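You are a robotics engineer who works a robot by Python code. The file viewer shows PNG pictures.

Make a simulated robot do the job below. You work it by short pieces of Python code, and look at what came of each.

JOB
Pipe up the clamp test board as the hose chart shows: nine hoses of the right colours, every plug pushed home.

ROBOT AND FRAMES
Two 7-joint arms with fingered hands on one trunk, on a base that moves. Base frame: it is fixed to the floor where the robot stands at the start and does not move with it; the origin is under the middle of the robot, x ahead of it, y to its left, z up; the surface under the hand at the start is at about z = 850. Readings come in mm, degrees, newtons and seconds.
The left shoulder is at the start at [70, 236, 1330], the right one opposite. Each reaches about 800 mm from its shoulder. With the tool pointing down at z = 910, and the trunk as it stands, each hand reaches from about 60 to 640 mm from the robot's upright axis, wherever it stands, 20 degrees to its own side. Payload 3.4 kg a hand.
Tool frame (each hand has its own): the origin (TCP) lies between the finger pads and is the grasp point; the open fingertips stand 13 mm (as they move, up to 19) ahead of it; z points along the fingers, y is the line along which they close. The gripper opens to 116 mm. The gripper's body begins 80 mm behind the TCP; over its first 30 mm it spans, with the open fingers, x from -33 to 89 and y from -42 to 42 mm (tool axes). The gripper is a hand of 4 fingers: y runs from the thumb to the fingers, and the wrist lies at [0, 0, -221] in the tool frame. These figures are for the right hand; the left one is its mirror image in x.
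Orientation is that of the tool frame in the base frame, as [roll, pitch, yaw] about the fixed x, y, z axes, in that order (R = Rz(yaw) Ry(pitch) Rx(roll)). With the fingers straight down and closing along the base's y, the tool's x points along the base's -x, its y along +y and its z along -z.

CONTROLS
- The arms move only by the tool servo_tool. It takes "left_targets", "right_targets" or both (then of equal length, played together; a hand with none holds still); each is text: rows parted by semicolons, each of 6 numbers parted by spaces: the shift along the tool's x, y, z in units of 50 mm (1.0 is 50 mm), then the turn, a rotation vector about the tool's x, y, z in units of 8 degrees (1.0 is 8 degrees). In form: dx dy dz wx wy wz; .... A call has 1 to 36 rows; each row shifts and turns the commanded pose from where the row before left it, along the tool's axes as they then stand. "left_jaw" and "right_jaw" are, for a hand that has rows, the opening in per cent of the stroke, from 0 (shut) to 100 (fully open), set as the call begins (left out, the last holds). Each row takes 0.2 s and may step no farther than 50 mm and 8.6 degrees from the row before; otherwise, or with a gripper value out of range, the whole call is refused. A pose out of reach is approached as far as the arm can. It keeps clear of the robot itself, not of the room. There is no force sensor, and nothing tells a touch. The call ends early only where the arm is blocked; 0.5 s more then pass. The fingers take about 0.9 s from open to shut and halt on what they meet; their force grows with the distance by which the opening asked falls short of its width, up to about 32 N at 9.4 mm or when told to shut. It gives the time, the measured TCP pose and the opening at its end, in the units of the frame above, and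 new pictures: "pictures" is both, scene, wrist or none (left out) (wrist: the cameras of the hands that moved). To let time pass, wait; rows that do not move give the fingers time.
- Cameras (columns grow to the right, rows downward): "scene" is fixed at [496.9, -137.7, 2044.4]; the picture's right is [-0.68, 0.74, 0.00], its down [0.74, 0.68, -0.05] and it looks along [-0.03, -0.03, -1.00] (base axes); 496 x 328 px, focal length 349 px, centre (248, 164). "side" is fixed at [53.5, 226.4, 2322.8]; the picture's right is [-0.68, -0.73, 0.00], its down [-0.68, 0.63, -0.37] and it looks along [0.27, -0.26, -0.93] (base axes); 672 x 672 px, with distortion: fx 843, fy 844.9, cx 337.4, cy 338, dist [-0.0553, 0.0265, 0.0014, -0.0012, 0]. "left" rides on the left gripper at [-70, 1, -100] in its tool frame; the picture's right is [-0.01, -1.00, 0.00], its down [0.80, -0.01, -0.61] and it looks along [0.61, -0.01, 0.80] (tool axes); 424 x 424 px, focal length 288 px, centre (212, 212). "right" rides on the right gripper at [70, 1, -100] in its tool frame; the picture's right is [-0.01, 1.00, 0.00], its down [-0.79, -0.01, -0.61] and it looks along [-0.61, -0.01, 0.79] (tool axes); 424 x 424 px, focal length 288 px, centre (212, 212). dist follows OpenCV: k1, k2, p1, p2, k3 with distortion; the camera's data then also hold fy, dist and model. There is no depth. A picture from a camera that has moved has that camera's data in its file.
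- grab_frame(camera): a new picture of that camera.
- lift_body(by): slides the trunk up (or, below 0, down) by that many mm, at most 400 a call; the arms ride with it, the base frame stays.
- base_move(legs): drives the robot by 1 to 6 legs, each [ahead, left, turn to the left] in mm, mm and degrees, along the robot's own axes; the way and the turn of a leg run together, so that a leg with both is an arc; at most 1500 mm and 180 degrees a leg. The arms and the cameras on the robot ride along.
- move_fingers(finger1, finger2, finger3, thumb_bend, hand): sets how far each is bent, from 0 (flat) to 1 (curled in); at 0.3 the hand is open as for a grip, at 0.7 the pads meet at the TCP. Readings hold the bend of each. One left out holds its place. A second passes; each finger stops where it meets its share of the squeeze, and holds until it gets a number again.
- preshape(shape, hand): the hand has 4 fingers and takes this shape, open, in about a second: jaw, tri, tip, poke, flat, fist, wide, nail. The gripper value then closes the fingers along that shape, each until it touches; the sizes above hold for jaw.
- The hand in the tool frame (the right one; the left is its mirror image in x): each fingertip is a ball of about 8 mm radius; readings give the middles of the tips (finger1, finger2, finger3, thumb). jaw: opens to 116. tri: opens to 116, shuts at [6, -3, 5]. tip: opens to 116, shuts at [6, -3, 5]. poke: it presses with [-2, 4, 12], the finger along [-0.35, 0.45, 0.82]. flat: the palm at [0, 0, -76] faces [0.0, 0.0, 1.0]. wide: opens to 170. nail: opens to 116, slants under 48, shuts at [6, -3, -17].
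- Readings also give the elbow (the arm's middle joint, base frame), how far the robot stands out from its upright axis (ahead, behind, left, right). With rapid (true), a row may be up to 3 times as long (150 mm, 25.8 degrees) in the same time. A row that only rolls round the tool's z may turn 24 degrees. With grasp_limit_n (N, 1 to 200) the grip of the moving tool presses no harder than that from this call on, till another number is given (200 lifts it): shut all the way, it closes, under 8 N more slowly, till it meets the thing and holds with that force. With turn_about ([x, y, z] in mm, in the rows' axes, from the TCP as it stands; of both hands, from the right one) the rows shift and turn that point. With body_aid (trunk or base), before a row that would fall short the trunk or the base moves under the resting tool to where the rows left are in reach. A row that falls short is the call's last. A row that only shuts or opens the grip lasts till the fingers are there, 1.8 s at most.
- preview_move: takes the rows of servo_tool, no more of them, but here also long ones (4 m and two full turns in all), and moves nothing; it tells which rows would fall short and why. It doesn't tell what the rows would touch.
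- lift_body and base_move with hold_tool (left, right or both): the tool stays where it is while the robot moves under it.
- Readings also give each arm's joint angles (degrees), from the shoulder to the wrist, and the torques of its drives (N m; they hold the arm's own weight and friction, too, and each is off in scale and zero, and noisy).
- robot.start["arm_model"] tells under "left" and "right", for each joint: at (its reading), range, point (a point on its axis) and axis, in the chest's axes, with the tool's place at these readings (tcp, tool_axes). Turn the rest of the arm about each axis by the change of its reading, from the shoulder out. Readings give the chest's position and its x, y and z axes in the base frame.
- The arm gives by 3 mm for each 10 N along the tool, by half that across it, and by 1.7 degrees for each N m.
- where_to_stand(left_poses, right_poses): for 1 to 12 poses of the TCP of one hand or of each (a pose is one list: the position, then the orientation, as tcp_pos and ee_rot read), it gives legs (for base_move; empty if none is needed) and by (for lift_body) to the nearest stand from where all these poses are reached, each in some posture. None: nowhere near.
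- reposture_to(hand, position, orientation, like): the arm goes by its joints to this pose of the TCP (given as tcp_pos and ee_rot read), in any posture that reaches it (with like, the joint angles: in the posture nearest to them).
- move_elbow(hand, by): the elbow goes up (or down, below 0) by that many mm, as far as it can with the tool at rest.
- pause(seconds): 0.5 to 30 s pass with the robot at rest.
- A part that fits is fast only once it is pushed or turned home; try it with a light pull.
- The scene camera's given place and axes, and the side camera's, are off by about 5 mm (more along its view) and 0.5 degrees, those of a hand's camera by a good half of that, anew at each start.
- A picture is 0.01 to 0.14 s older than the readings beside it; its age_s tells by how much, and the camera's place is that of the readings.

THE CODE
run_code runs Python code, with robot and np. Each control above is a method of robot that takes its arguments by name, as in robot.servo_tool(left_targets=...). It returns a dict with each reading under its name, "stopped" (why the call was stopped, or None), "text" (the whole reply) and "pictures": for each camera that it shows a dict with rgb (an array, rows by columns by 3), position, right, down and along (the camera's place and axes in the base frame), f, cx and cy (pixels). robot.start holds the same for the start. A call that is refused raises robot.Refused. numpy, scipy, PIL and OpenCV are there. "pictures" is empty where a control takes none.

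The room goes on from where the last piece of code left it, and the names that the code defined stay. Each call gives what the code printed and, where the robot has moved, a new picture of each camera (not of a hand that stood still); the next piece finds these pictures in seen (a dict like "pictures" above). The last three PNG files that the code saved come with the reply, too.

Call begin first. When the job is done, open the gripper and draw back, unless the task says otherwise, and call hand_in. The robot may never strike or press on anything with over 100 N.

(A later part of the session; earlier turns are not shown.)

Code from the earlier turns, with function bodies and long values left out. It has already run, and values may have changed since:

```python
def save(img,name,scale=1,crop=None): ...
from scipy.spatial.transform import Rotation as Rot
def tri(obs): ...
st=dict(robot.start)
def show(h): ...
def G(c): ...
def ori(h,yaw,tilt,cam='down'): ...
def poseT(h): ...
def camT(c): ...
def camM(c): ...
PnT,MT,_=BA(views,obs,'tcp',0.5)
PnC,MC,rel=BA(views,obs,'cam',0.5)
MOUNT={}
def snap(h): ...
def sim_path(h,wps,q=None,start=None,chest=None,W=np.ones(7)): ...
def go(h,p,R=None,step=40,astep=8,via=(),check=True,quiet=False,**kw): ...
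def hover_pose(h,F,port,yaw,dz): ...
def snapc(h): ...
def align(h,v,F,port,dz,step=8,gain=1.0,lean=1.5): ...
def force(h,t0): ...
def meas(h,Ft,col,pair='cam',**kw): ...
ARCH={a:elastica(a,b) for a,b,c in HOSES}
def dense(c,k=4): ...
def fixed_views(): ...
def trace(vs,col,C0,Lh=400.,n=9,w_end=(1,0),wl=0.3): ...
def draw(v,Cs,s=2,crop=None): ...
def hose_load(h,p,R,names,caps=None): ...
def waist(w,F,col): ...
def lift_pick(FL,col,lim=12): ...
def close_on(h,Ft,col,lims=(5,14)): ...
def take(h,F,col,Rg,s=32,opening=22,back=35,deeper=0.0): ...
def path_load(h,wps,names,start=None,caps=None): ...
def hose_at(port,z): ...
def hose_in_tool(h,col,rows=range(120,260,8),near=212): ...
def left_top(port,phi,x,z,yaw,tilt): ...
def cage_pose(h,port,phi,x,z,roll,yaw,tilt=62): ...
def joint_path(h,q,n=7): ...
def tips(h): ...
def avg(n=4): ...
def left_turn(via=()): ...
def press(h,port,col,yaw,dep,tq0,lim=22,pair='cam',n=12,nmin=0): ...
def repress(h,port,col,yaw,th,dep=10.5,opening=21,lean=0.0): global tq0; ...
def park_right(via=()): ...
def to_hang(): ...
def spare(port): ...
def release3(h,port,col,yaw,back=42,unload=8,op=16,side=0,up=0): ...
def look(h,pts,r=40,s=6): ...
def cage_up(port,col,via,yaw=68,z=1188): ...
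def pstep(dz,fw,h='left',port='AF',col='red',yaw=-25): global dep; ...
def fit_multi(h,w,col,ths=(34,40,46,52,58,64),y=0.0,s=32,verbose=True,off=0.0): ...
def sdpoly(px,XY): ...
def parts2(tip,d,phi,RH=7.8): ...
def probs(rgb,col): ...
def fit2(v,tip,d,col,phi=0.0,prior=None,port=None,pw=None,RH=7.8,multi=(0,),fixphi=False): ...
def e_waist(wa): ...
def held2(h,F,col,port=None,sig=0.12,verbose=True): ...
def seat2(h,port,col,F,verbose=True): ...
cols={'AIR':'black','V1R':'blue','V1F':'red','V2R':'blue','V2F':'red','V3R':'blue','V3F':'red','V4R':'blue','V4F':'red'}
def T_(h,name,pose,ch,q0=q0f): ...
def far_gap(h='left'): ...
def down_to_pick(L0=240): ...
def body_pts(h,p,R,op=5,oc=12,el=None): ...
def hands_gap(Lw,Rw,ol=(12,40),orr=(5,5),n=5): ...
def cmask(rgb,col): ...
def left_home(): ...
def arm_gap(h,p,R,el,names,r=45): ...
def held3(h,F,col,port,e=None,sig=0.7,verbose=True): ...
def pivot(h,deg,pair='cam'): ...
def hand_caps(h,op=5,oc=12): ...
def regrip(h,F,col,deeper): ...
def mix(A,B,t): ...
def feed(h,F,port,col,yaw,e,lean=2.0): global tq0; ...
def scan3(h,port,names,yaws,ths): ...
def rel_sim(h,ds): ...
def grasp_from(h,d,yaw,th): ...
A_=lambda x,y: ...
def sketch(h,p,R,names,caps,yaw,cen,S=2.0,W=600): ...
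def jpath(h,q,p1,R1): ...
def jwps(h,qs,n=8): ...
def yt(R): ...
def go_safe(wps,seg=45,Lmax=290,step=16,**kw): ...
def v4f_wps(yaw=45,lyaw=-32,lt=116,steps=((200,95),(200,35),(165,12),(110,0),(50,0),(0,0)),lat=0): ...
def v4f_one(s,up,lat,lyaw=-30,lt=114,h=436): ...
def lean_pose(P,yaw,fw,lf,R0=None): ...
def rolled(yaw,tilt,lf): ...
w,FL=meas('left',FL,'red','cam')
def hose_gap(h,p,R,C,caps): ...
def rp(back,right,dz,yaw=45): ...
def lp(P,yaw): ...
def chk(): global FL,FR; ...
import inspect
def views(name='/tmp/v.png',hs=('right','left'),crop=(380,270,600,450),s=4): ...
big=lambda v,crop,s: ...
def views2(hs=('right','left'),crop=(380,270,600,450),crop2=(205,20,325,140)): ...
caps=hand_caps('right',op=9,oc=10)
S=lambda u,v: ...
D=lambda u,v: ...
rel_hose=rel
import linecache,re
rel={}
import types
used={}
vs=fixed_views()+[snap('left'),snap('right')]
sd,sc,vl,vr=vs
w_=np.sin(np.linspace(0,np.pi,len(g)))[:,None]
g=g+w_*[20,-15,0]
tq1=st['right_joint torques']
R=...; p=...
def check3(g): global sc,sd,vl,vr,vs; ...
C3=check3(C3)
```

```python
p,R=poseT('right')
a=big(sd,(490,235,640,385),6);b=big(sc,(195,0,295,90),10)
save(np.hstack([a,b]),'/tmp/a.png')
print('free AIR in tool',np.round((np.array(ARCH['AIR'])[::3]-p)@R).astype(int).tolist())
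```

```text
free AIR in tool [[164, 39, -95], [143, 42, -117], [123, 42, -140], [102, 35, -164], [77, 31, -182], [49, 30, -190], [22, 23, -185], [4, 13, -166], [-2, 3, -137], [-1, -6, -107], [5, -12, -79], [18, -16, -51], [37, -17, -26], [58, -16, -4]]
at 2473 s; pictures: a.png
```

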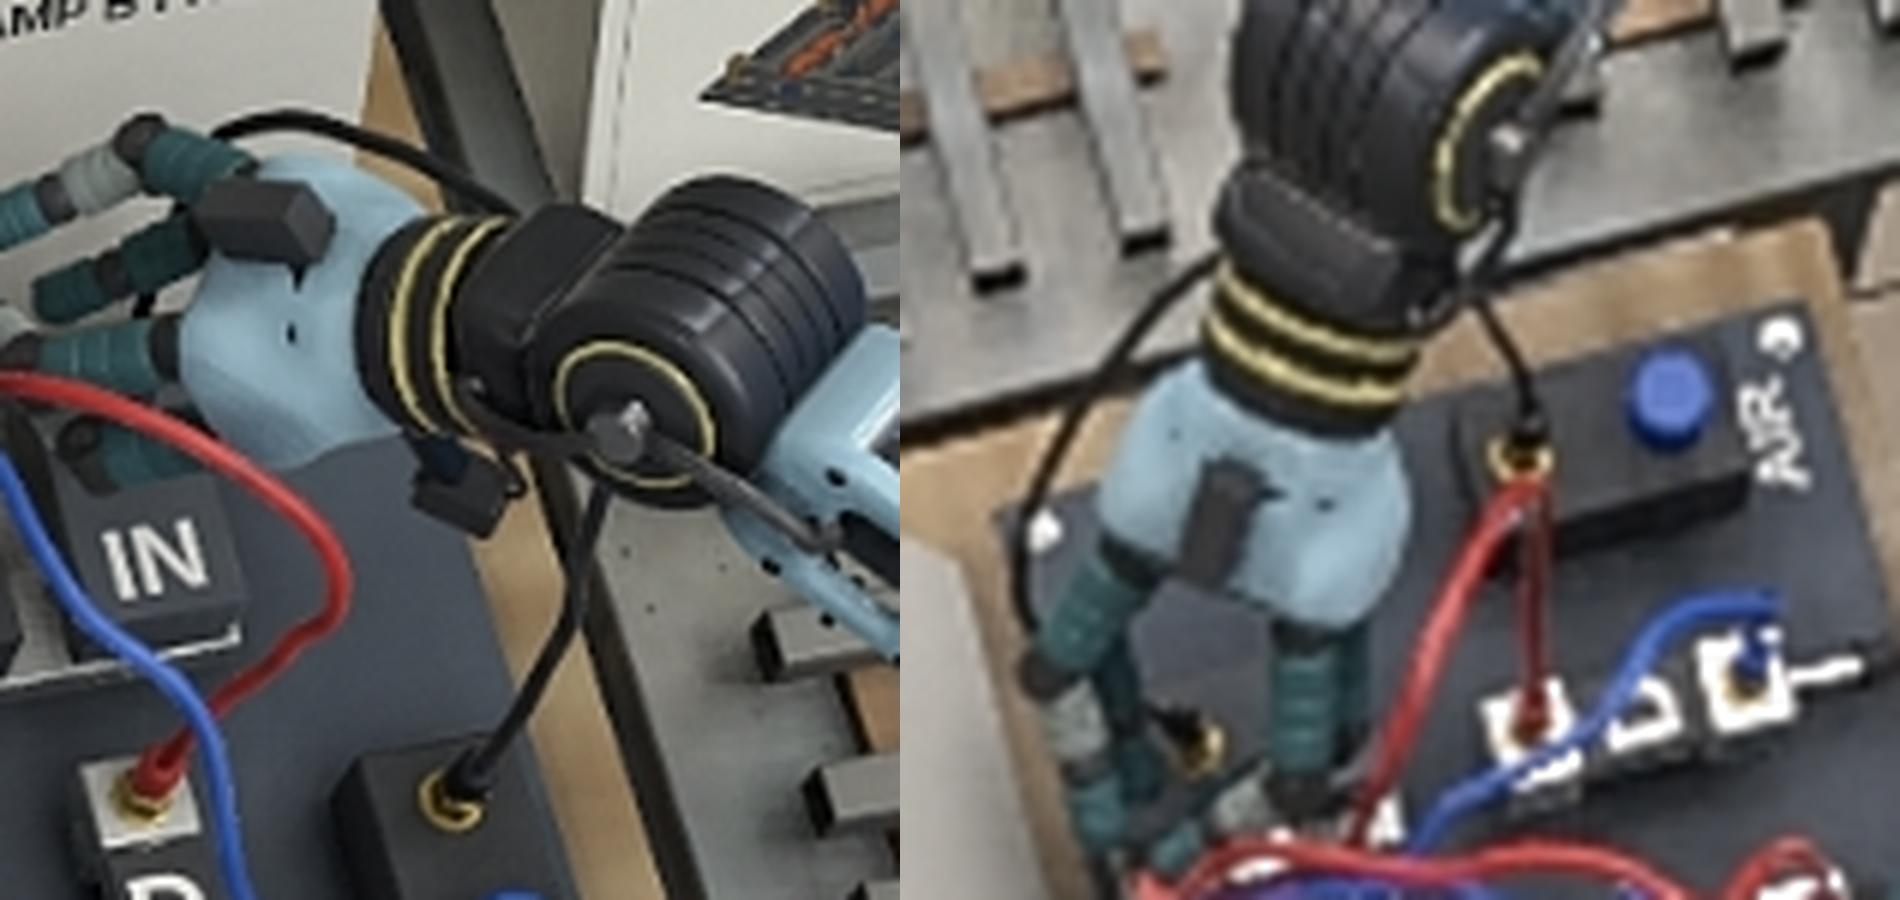

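```python
g=np.array(ARCH['V3F']).copy();g=g+w_*[4,-8,0]
C3=trace(vs[:3],'red',g,w_end=(1,1),n=10);print(np.round(C3[::3]).astype(int).tolist())
save(np.hstack([draw(sc,[C3],6,(205,20,325,140)),draw(sd,[C3],4,(400,260,620,440))]),'/tmp/a.png')
ARCH['V3Fb']=C3;cols['V3Fb']='red'
AA=dense(np.array(ARCH['AIR']),2)
for a in [(7,42,32,51),(22,42,38,50),(37,42,45,48),(37,40,65,46),(37,40,85,43),(35,38,105,39),(33,38,125,36),(30,38,145,34),(30,38,175,34),(30,38,210,34)]:
    p,R=rp(*a);o=[]
    for n in ['V3Fb','AIR','V4F']:
        w,md,ch=hose_load('right',p,R,[n],caps);o.append('%s %.1fN c%d z%d g%.0f'%(n,w[0],w[2],w[3],md))
    X=(AA-p)@R;k=np.argmin(np.hypot(X[:,0]-72,X[:,2]+108))
    print(a,o,'AIR by camera',np.round(X[k]).astype(int).tolist(),'cam z',round((p+R@[72,0,-108])[2]))
```

```text
[[463, -70, 941], [461, -68, 972], [462, -71, 1005], [463, -84, 1034], [453, -102, 1056], [437, -121, 1074], [419, -142, 1088], [399, -168, 1089], [383, -190, 1076], [373, -200, 1053], [371, -199, 1024], [371, -192, 995], [372, -184, 966], [373, -178, 936]]
(7, 42, 32, 51) ['V3Fb 0.0N c0 z0 g23', 'AIR 0.5N c18 z1079 g-38', 'V4F 0.0N c0 z0 g6'] AIR by camera [119, 42, -144] cam z 1008
(22, 42, 38, 50) ['V3Fb 0.0N c0 z0 g18', 'AIR 0.5N c4 z987 g-32', 'V4F 0.0N c0 z0 g3'] AIR by camera [107, 36, -136] cam z 1014
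(37, 42, 45, 48) ['V3Fb 0.0N c0 z0 g14', 'AIR 0.4N c3 z991 g-31', 'V4F 0.0N c0 z0 g7'] AIR by camera [95, 28, -128] cam z 1021
(37, 40, 65, 46) ['V3Fb 0.0N c0 z0 g9', 'AIR 0.3N c18 z1098 g-29', 'V4F 0.0N c0 z0 g13'] AIR by camera [85, 15, -133] cam z 1041
(37, 40, 85, 43) ['V3Fb 0.0N c0 z0 g3', 'AIR 0.2N c4 z1040 g-14', 'V4F 0.0N c0 z0 g12'] AIR by camera [76, 5, -128] cam z 1061
(35, 38, 105, 39) ['V3Fb 0.1N c2 z1086 g-4', 'AIR 0.1N c16 z1086 g-11', 'V4F 0.0N c0 z0 g7'] AIR by camera [72, -9, -116] cam z 1081
(33, 38, 125, 36) ['V3Fb 0.1N c2 z1090 g-4', 'AIR 0.1N c16 z1092 g-4', 'V4F 0.0N c0 z0 g14'] AIR by camera [77, -17, -100] cam z 1101
(30, 38, 145, 34) ['V3Fb 0.0N c0 z0 g11', 'AIR 0.0N c0 z0 g12', 'V4F 0.0N c0 z0 g24'] AIR by camera [84, -23, -84] cam z 1121
(30, 38, 175, 34) ['V3Fb 0.0N c0 z0 g35', 'AIR 0.0N c0 z0 g39', 'V4F 0.0N c0 z0 g46'] AIR by camera [103, -23, -62] cam z 1151
(30, 38, 210, 34) ['V3Fb 0.0N c0 z0 g65', 'AIR 0.0N c0 z0 g72', 'V4F 0.0N c0 z0 g72'] AIR by camera [125, -23, -36] cam z 1186
at 2473 s; pictures: a.png
```

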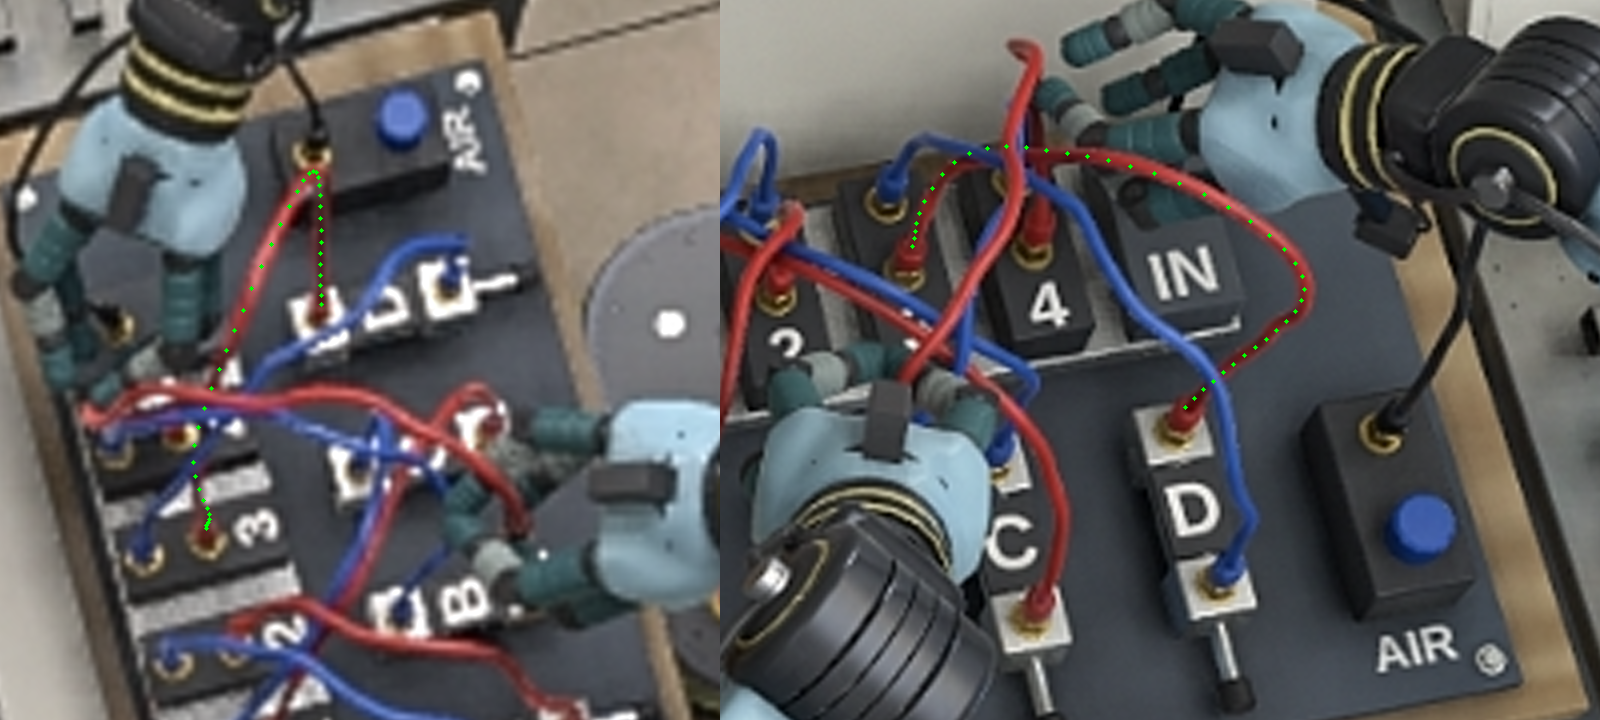

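```python
tq1=st['right_joint torques']
for a in [(22,42,38,50),(38,42,48,48)]:
    go('right',*rp(*a),step=5,astep=2);print(a,force('right',tq1))
views2(crop=(410,245,630,425),crop2=(200,5,320,125))
```

```text
(22, 42, 38, 50) [6.5 2.4 1. ]
(38, 42, 48, 48) [7.5 3.3 0.9]
at 2475 s; pictures: scene, right, side, side.png, v.png
```

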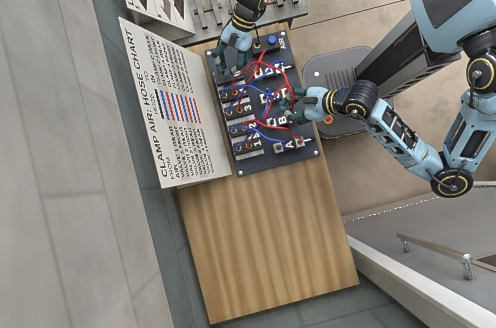

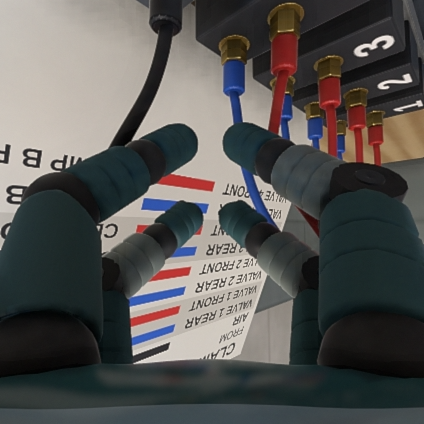

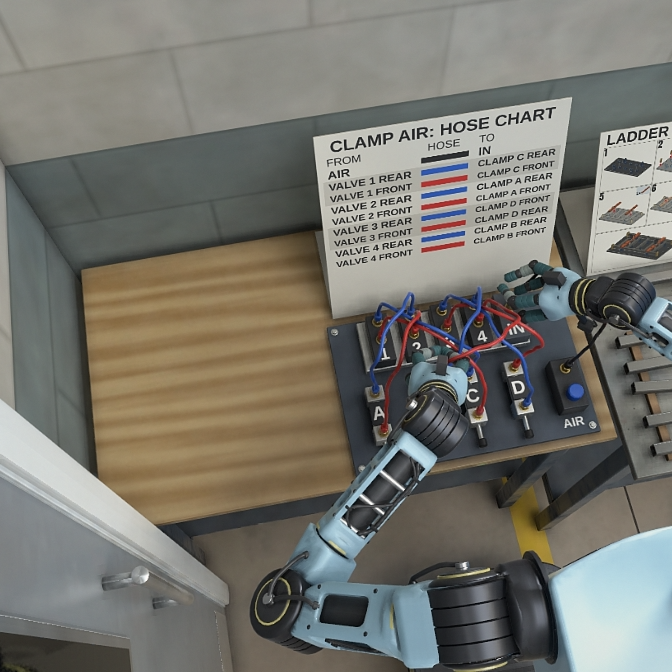

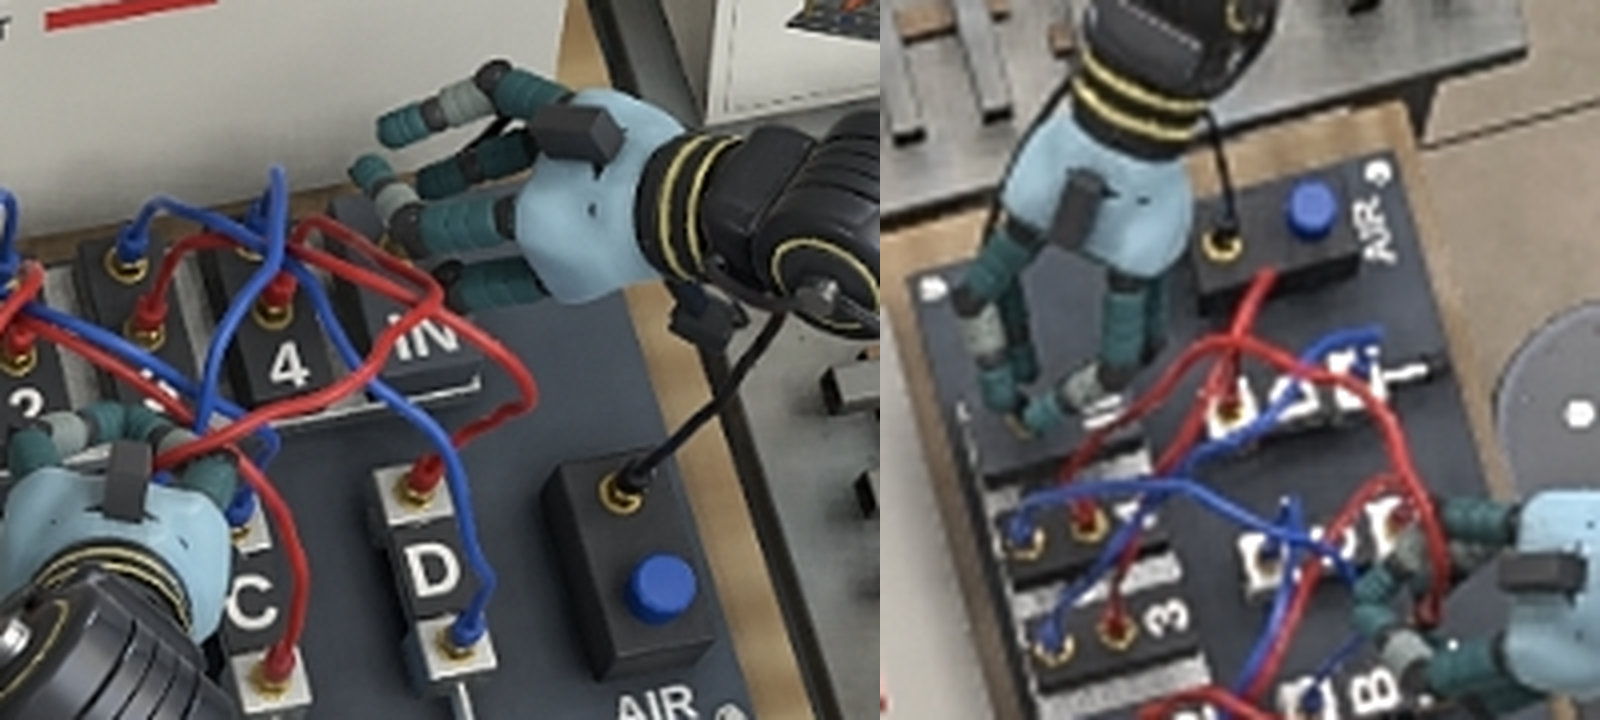

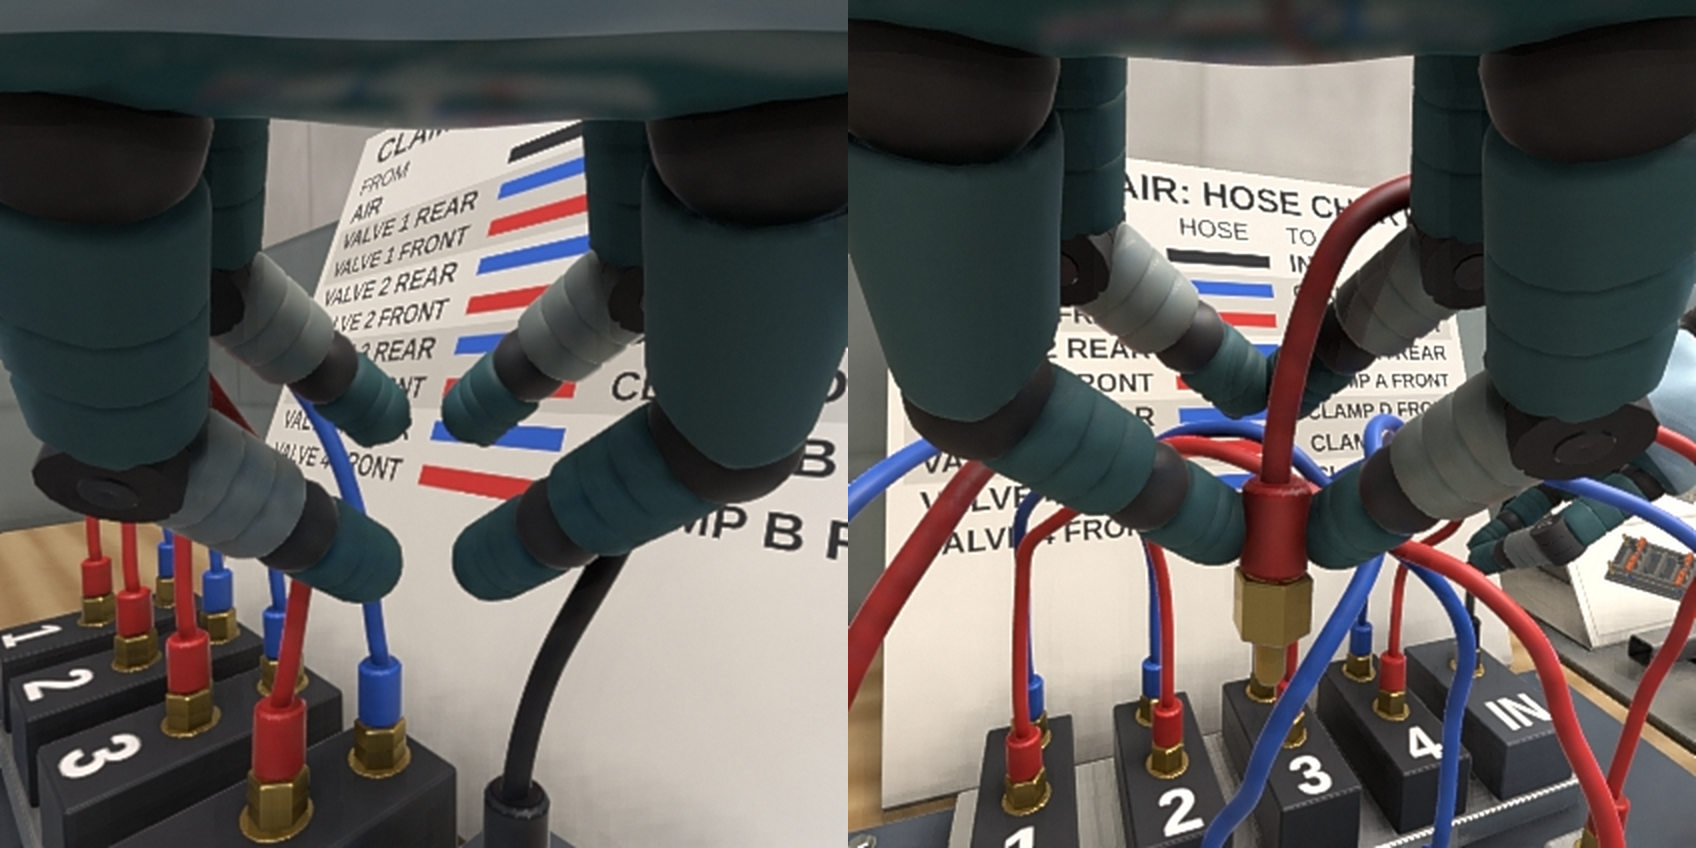

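```python
W=[(20,42,66,43),(0,42,82,37),(-18,41,98,32)]
for a in W+[(-22,39,130,32),(-22,39,165,32)]:
    p,R=rp(*a);o=[]
    for n in ['V3Fb','AIR','V4F','V4R']:
        w,md,ch=hose_load('right',p,R,[n],caps);o.append('%s %.1fN c%d z%d g%.0f'%(n,w[0],w[2],w[3],md))
    X=(AA-p)@R;k=np.argmin(np.hypot(X[:,0]-72,X[:,2]+108))
    print(a,o,'AIR by camera',np.round(X[k]).astype(int).tolist(),round(ch))
for a in W:
    go('right',*rp(*a),step=6,astep=2);print(a,force('right',tq1))
views2(crop=(410,225,630,425),crop2=(190,0,320,130))
```

```text
(20, 42, 66, 43) ['V3Fb 0.0N c0 z0 g7', 'AIR 0.3N c18 z1095 g-24', 'V4F 0.0N c0 z0 g7', 'V4R 0.0N c0 z0 g22'] AIR by camera [87, 7, -149] 92
(0, 42, 82, 37) ['V3Fb 0.0N c0 z0 g4', 'AIR 0.1N c14 z1079 g-5', 'V4F 0.0N c0 z0 g5', 'V4R 0.0N c0 z0 g18'] AIR by camera [35, -17, -116] 86
(-18, 41, 98, 32) ['V3Fb 0.0N c0 z0 g5', 'AIR 0.0N c0 z0 g9', 'V4F 0.0N c0 z0 g24', 'V4R 0.0N c0 z0 g17'] AIR by camera [54, -27, -110] 81
(-22, 39, 130, 32) ['V3Fb 0.0N c0 z0 g17', 'AIR 0.0N c0 z0 g7', 'V4F 0.0N c0 z0 g36', 'V4R 0.0N c0 z0 g26'] AIR by camera [83, -29, -102] 90
(-22, 39, 165, 32) ['V3Fb 0.0N c0 z0 g45', 'AIR 0.0N c0 z0 g31', 'V4F 0.0N c0 z0 g56', 'V4R 0.0N c0 z0 g50'] AIR by camera [113, -28, -88] 103
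(20, 42, 66, 43) [4.  0.4 2. ]
(0, 42, 82, 37) [ 2.2 -0.2  2. ]
(-18, 41, 98, 32) [ 4.1 -0.2  2.8]
at 2480 s; pictures: scene, right, side, side.png, v.png
```

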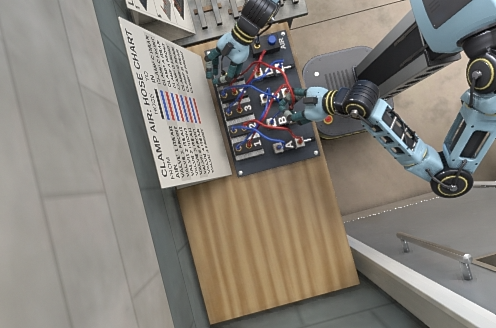

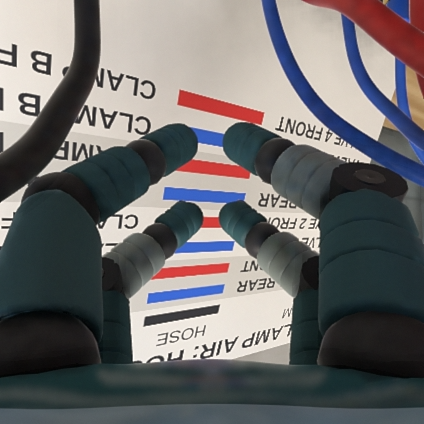

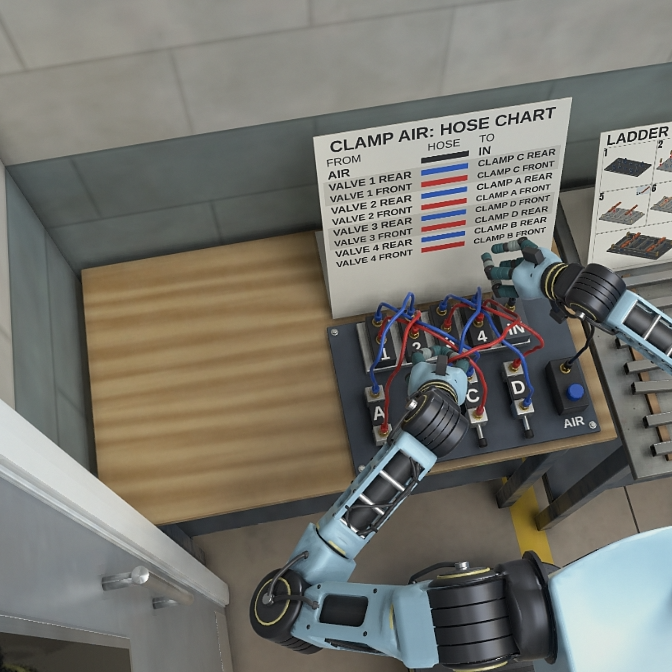

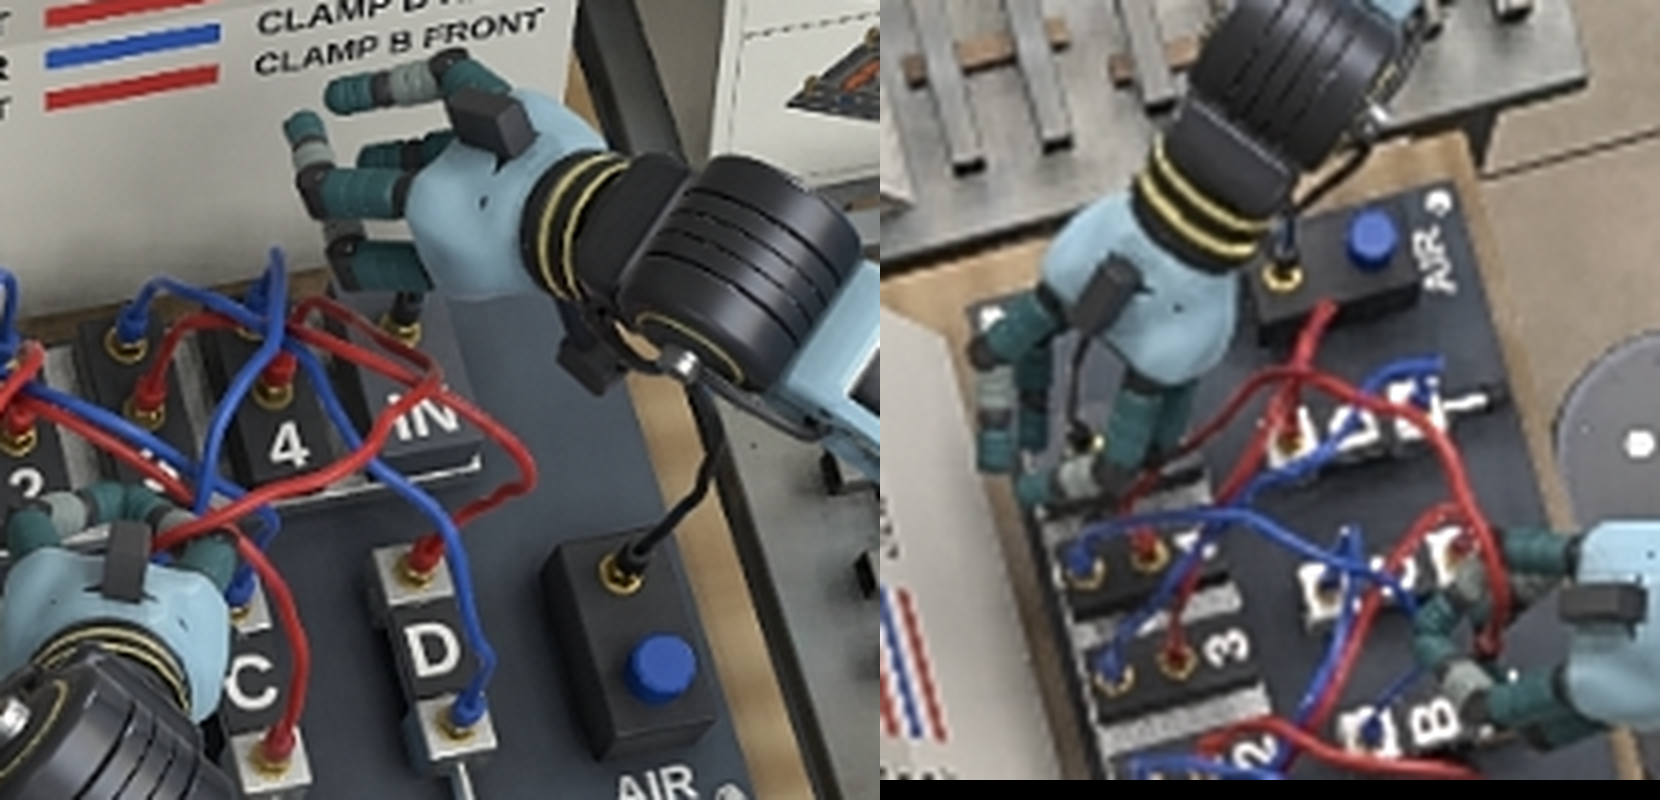

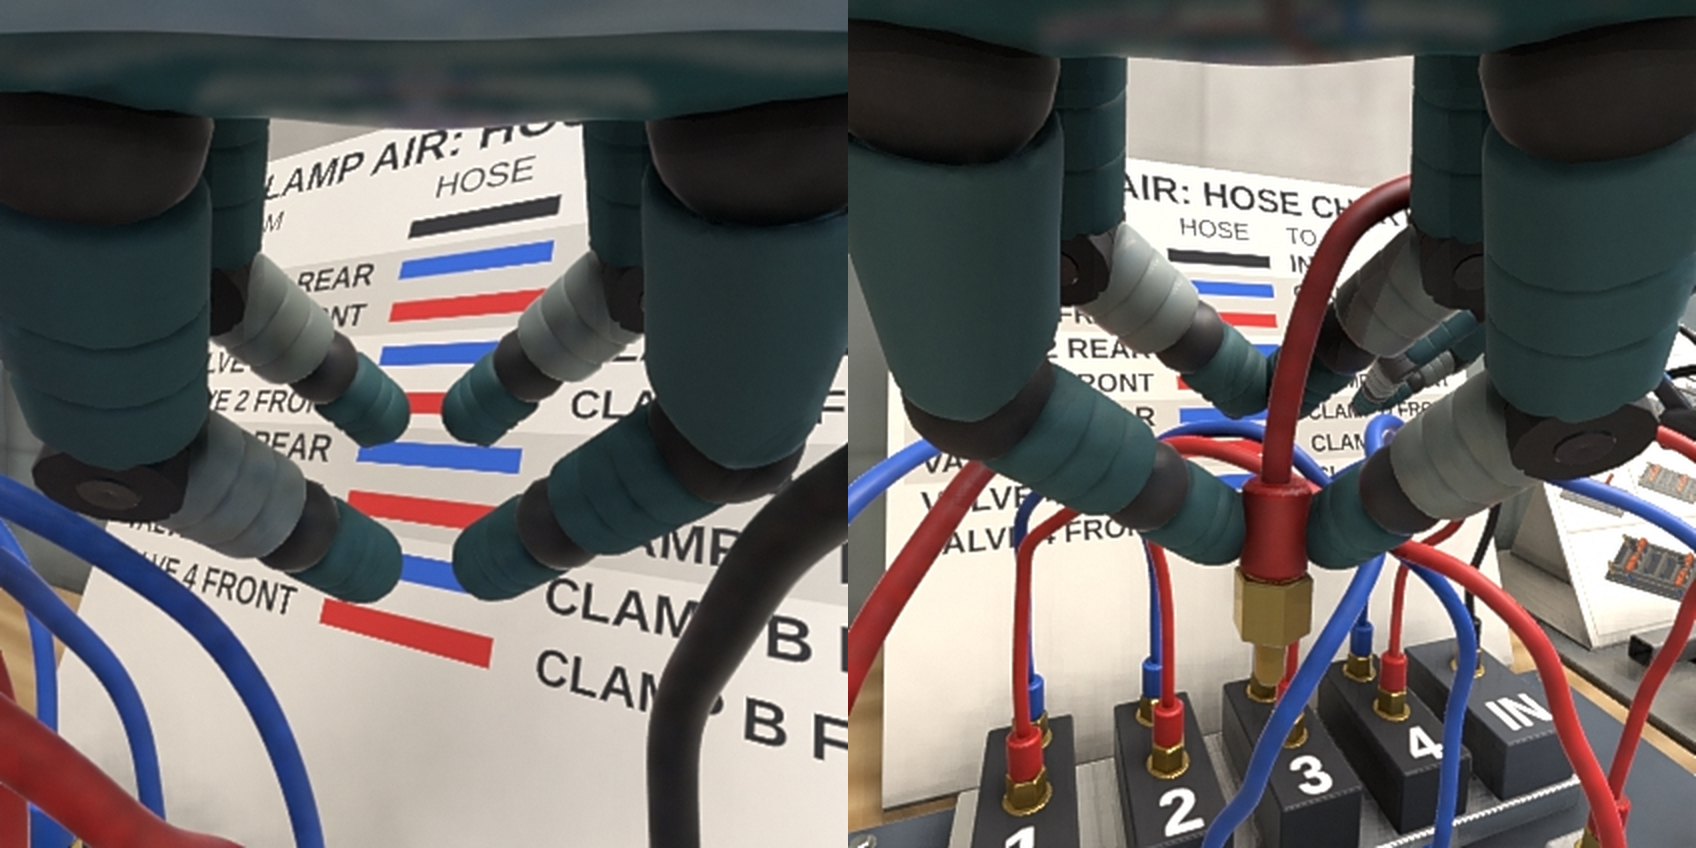

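```python
go('right',*rp(-22,38,128,31),step=6,astep=2);print(force('right',tq1))
a=snap('right')['rgb'][::-1,::-1];s1=fixed_views()[0]
go('right',*rp(-22,38,150,31),step=6,astep=2);print(force('right',tq1))
b=snap('right')['rgb'][::-1,::-1];s2=fixed_views()[0]
save(np.hstack([a,b]),'/tmp/a.png',2)
save(np.hstack([big(s1,(460,220,640,420),4),big(s2,(460,220,640,420),4)]),'/tmp/b.png')
```

```text
[ 3.2 -1.   2.3]
[5.6 0.7 2.5]
at 2483 s; pictures: scene, right, side, a.png, b.png
```

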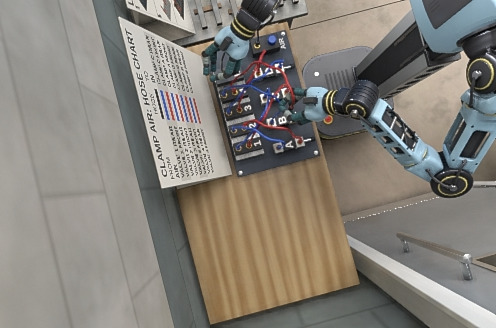

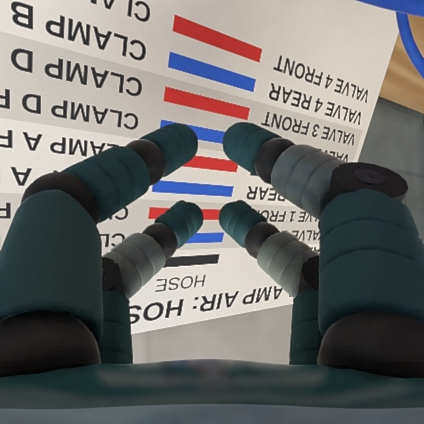

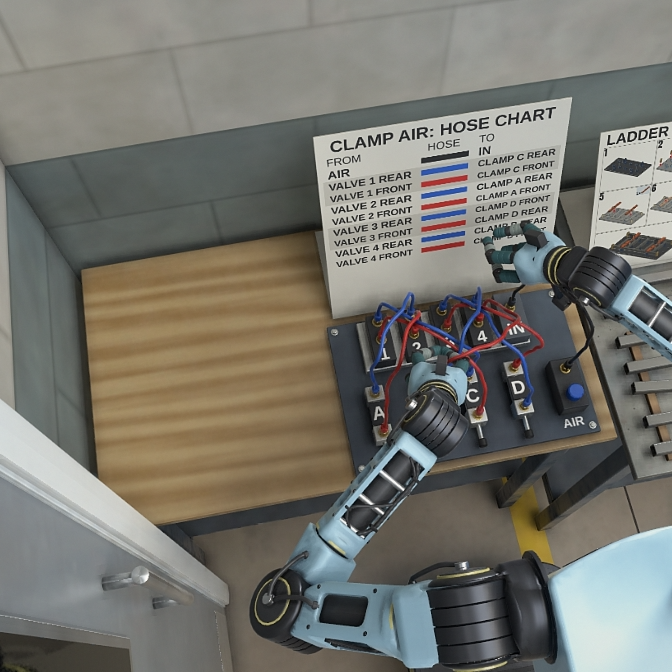

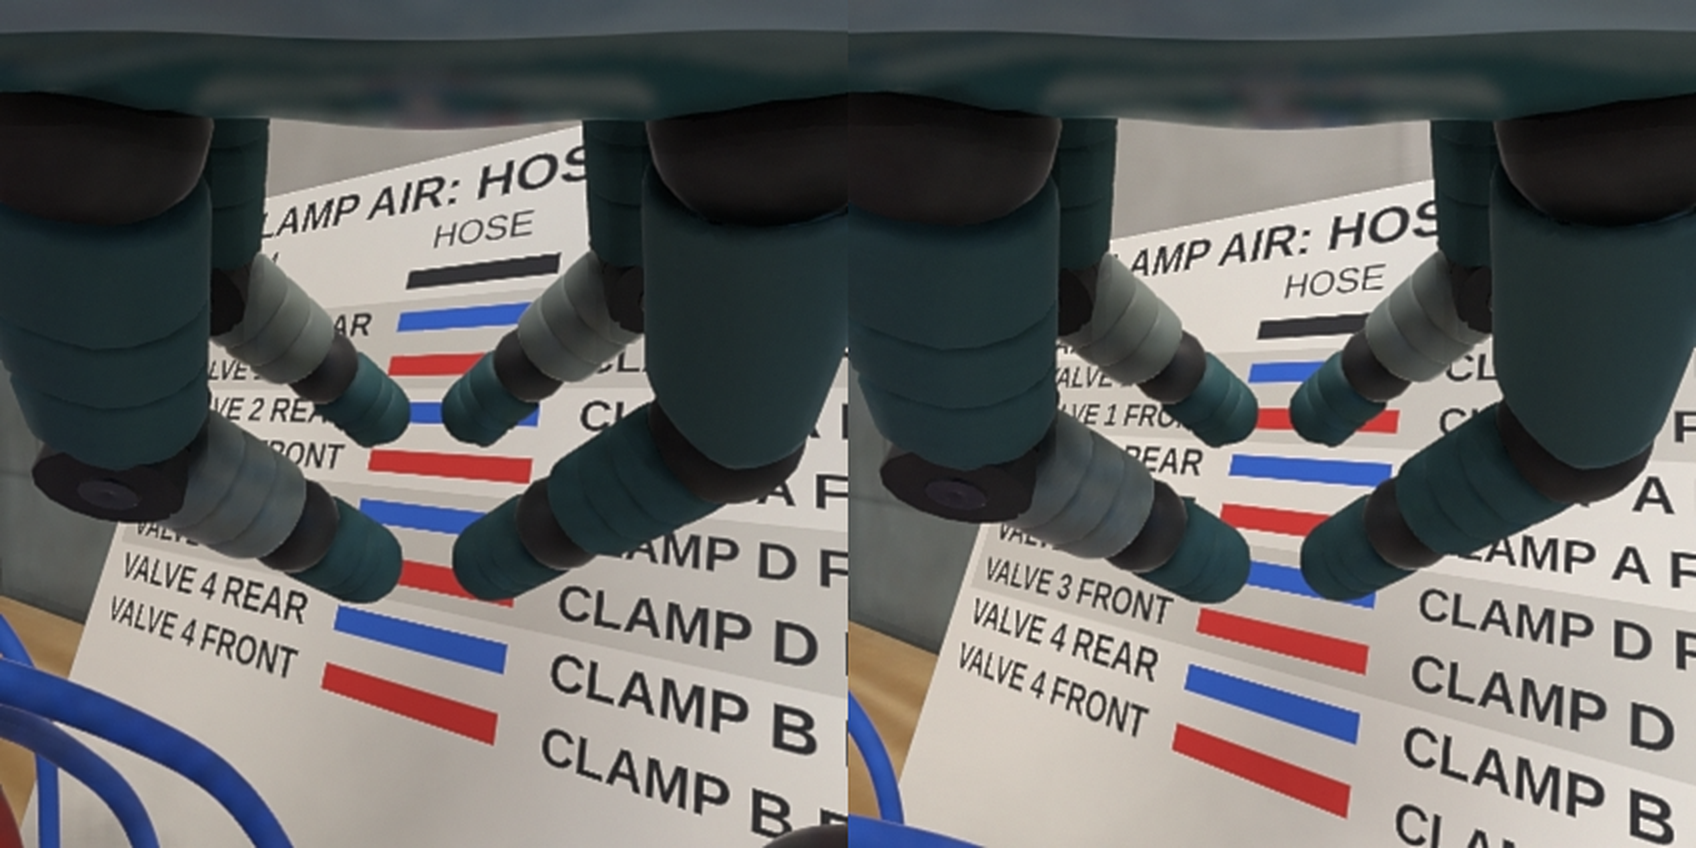

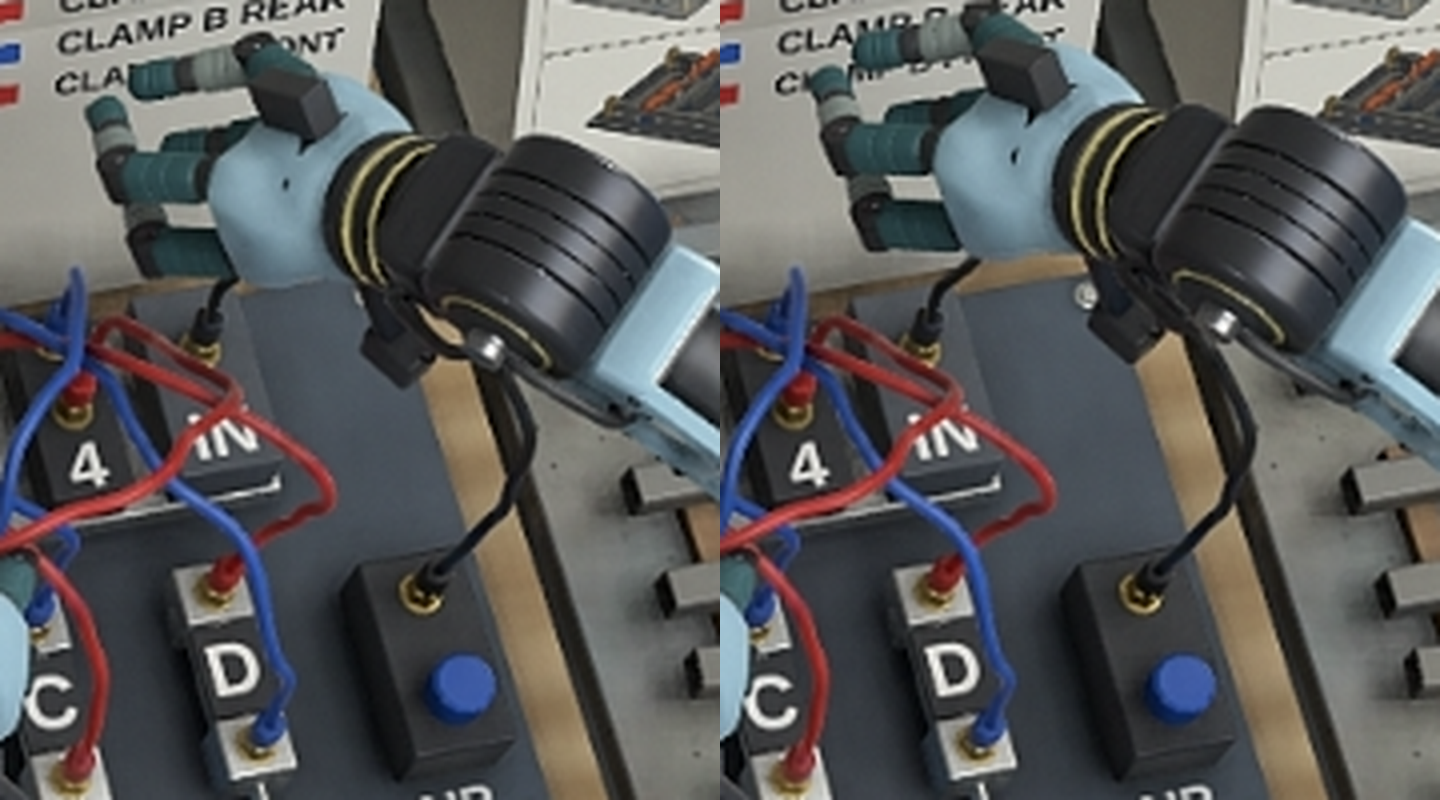

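```python
go('right',*rp(-22,38,200,32),step=12)
show('right')
go('right',[470,-410,1208],ori('right',40,48),via=[([490,-280,1200],None)],step=25)
show('right')
vs=fixed_views()+[snap('left')];sd,sc,vl=vs
v,FL=held3('left',FL,'red',None) if False else (vl,FL)
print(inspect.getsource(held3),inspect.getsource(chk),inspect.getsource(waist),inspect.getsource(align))
for n in ['V1R','V1F','V2R','V2F','V3R','V4R']: print(n,np.round(np.array(ARCH[n])[::4]).astype(int).tolist())
```

```text
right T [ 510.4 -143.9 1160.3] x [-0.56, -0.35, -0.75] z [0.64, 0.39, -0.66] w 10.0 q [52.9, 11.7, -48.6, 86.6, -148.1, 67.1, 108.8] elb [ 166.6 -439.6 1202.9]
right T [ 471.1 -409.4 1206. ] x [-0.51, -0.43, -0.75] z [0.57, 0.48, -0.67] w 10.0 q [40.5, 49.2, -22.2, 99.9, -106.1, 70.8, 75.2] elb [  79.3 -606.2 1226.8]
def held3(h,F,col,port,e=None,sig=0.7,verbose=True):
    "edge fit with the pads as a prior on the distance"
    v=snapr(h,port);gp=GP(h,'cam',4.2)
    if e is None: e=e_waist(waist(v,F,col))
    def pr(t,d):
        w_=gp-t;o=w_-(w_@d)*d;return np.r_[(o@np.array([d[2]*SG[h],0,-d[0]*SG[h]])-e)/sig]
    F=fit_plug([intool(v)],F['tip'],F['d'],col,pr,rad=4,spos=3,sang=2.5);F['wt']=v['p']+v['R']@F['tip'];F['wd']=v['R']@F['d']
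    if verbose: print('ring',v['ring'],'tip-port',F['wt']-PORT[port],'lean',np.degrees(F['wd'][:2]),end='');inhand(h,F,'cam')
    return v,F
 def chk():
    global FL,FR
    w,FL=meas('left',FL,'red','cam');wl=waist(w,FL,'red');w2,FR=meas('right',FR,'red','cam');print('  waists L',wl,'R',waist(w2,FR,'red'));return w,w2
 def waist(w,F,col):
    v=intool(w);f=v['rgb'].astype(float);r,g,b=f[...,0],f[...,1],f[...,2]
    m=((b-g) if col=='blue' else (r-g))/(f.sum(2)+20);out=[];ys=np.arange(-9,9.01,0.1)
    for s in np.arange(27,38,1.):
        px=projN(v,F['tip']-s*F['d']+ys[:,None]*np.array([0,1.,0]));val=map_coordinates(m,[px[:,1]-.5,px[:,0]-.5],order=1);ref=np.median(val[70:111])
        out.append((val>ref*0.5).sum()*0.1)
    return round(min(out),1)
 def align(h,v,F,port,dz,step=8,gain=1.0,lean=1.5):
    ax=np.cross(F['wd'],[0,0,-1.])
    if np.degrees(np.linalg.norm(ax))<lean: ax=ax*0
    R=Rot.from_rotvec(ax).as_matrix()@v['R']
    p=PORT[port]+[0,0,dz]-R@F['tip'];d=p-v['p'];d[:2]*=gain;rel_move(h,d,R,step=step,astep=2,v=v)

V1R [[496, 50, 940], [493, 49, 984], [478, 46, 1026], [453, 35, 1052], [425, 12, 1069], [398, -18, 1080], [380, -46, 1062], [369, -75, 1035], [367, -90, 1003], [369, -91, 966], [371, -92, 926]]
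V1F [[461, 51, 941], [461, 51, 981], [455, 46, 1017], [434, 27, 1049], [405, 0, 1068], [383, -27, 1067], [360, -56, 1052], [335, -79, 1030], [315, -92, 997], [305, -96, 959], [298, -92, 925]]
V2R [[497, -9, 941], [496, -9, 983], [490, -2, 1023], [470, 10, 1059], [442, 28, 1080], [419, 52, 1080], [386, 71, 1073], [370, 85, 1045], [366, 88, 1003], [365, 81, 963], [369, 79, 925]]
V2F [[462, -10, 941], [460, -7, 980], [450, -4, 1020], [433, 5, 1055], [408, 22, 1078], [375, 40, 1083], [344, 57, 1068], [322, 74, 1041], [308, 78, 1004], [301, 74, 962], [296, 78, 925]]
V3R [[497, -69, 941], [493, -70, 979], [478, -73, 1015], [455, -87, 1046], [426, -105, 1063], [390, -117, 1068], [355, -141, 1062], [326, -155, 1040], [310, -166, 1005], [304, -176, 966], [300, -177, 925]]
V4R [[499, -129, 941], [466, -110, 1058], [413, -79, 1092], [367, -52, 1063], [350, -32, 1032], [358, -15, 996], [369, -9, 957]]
at 2488 s; pictures: scene, right, side
```

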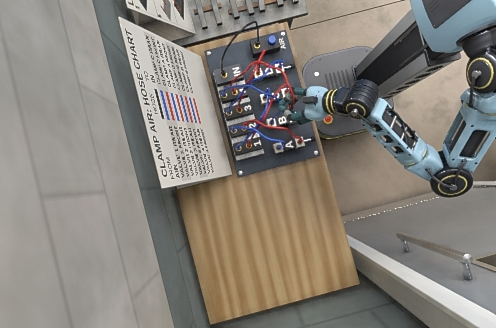

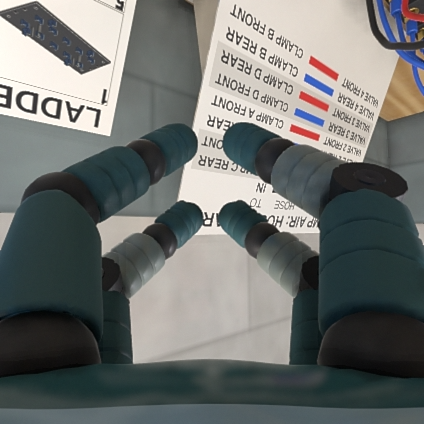

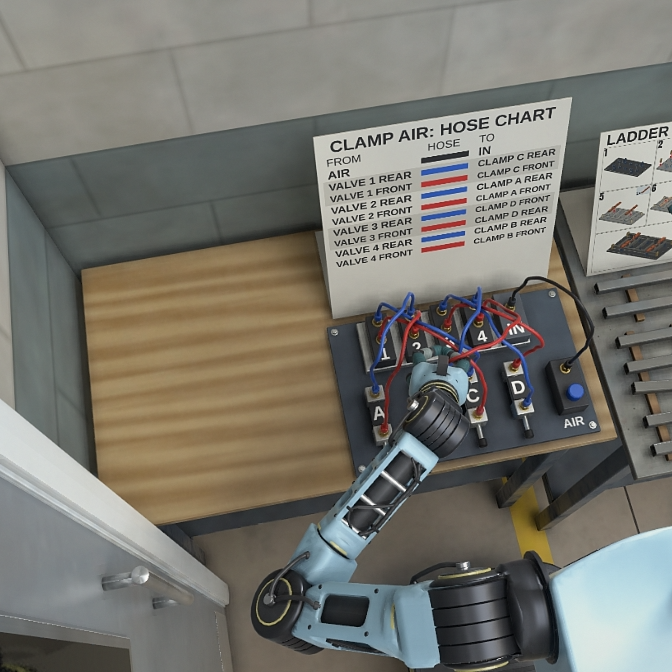

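```python
ARCH['V3F']=ARCH.pop('V3Fb')
capsL=hand_caps('left')
names=['V1R','V1F','V2R','V2F','V3R','V4R']
for yaw in (-20,-12,-5,0):
    wps=[lp([305,-4,1045],yaw),lp([296,-6,1005],yaw),hover_pose('left',FL,'BF',yaw,14),hover_pose('left',FL,'BF',yaw,-11)]
    print(yaw,path_load('left',wps,names))
    o=sim_path('left',wps);print('   q',np.round(o[-1][0]).astype(int).tolist(),'elbow',np.round(o[-1][1]).tolist(),'maxL',round(max(e[1] for q,e,_ in o)))
w,FL=meas('left',FL,'red','cam');print(waist(w,FL,'red'))
```

```text
-20 ['F 0.0  cap0 z0 | gap 31 chart 253', 'F 0.0  cap0 z0 | gap 19 chart 254', 'F 0.0  cap0 z0 | gap 17 chart 228', 'F 0.0  cap0 z0 | gap 24 chart 219']
   q [-7, 44, -34, 119, 8, -47, -55] elbow [-53.0, 247.0, 1142.0] maxL 273
-12 ['F 0.0  cap0 z0 | gap 32 chart 253', 'F 0.0  cap0 z0 | gap 19 chart 254', 'F 0.0  cap0 z0 | gap 17 chart 228', 'F 0.0  cap0 z0 | gap 28 chart 218']
   q [-7, 41, -37, 120, 0, -53, -45] elbow [-53.0, 237.0, 1134.0] maxL 261
-5 ['F 0.0  cap0 z0 | gap 32 chart 253', 'F 0.0  cap0 z0 | gap 19 chart 254', 'F 0.0  cap0 z0 | gap 17 chart 228', 'F 0.0  cap0 z0 | gap 31 chart 219']
   q [-5, 39, -39, 120, -7, -58, -37] elbow [-50.0, 227.0, 1127.0] maxL 258
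0 ['F 0.0  cap0 z0 | gap 32 chart 253', 'F 0.0  cap0 z0 | gap 20 chart 254', 'F 0.0  cap0 z0 | gap 18 chart 228', 'F 0.0  cap0 z0 | gap 31 chart 219']
   q [-4, 37, -41, 119, -10, -63, -31] elbow [-47.0, 220.0, 1122.0] maxL 257
  in hand: s 31.9  beyond pads -1.6  y -0.1  th 43.6  side lean -1.6  width 5.9 sc [1.08]
     hex -20
11.5
at 2488 s; pictures: none, as the robot has not moved
```

```python
def chkL():
    global FL
    w,FL=meas('left',FL,'red','cam');print('  waist',waist(w,FL,'red'),'tip',w['p']+w['R']@FL['tip']);return w
go('left',*lp([305,-6,1045],-16),step=10,astep=3);chkL()
go('left',*lp([298,-7,1005],-14),step=10,astep=3);w=chkL();show('left')
views2(hs=('left',),crop=(360,275,580,455),crop2=(215,30,335,150))
```

```text
in hand: s 31.5  beyond pads -2.3  y -0.1  th 43.5  side lean -1.9  width 5.9 sc [1.1]
     hex -19
  waist 11.3 tip [ 303.8   -5.7 1013.8]
  in hand: s 31.1  beyond pads -2.9  y -0.1  th 42.4  side lean -1.8  width 5.9 sc [1.09]
     hex -21
  waist 11.3 tip [296.4  -8.4 975.1]
left T [ 309.3   -8.8 1021.5] x [0.71, -0.15, 0.69] z [0.66, -0.19, -0.72] w 5.9 q [-5.8, 46.2, -29.5, 135.1, 9.8, -64.5, -48.5] elb [ -45.4  255.5 1154. ]
at 2492 s; pictures: scene, left, side, side.png, v.png
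```

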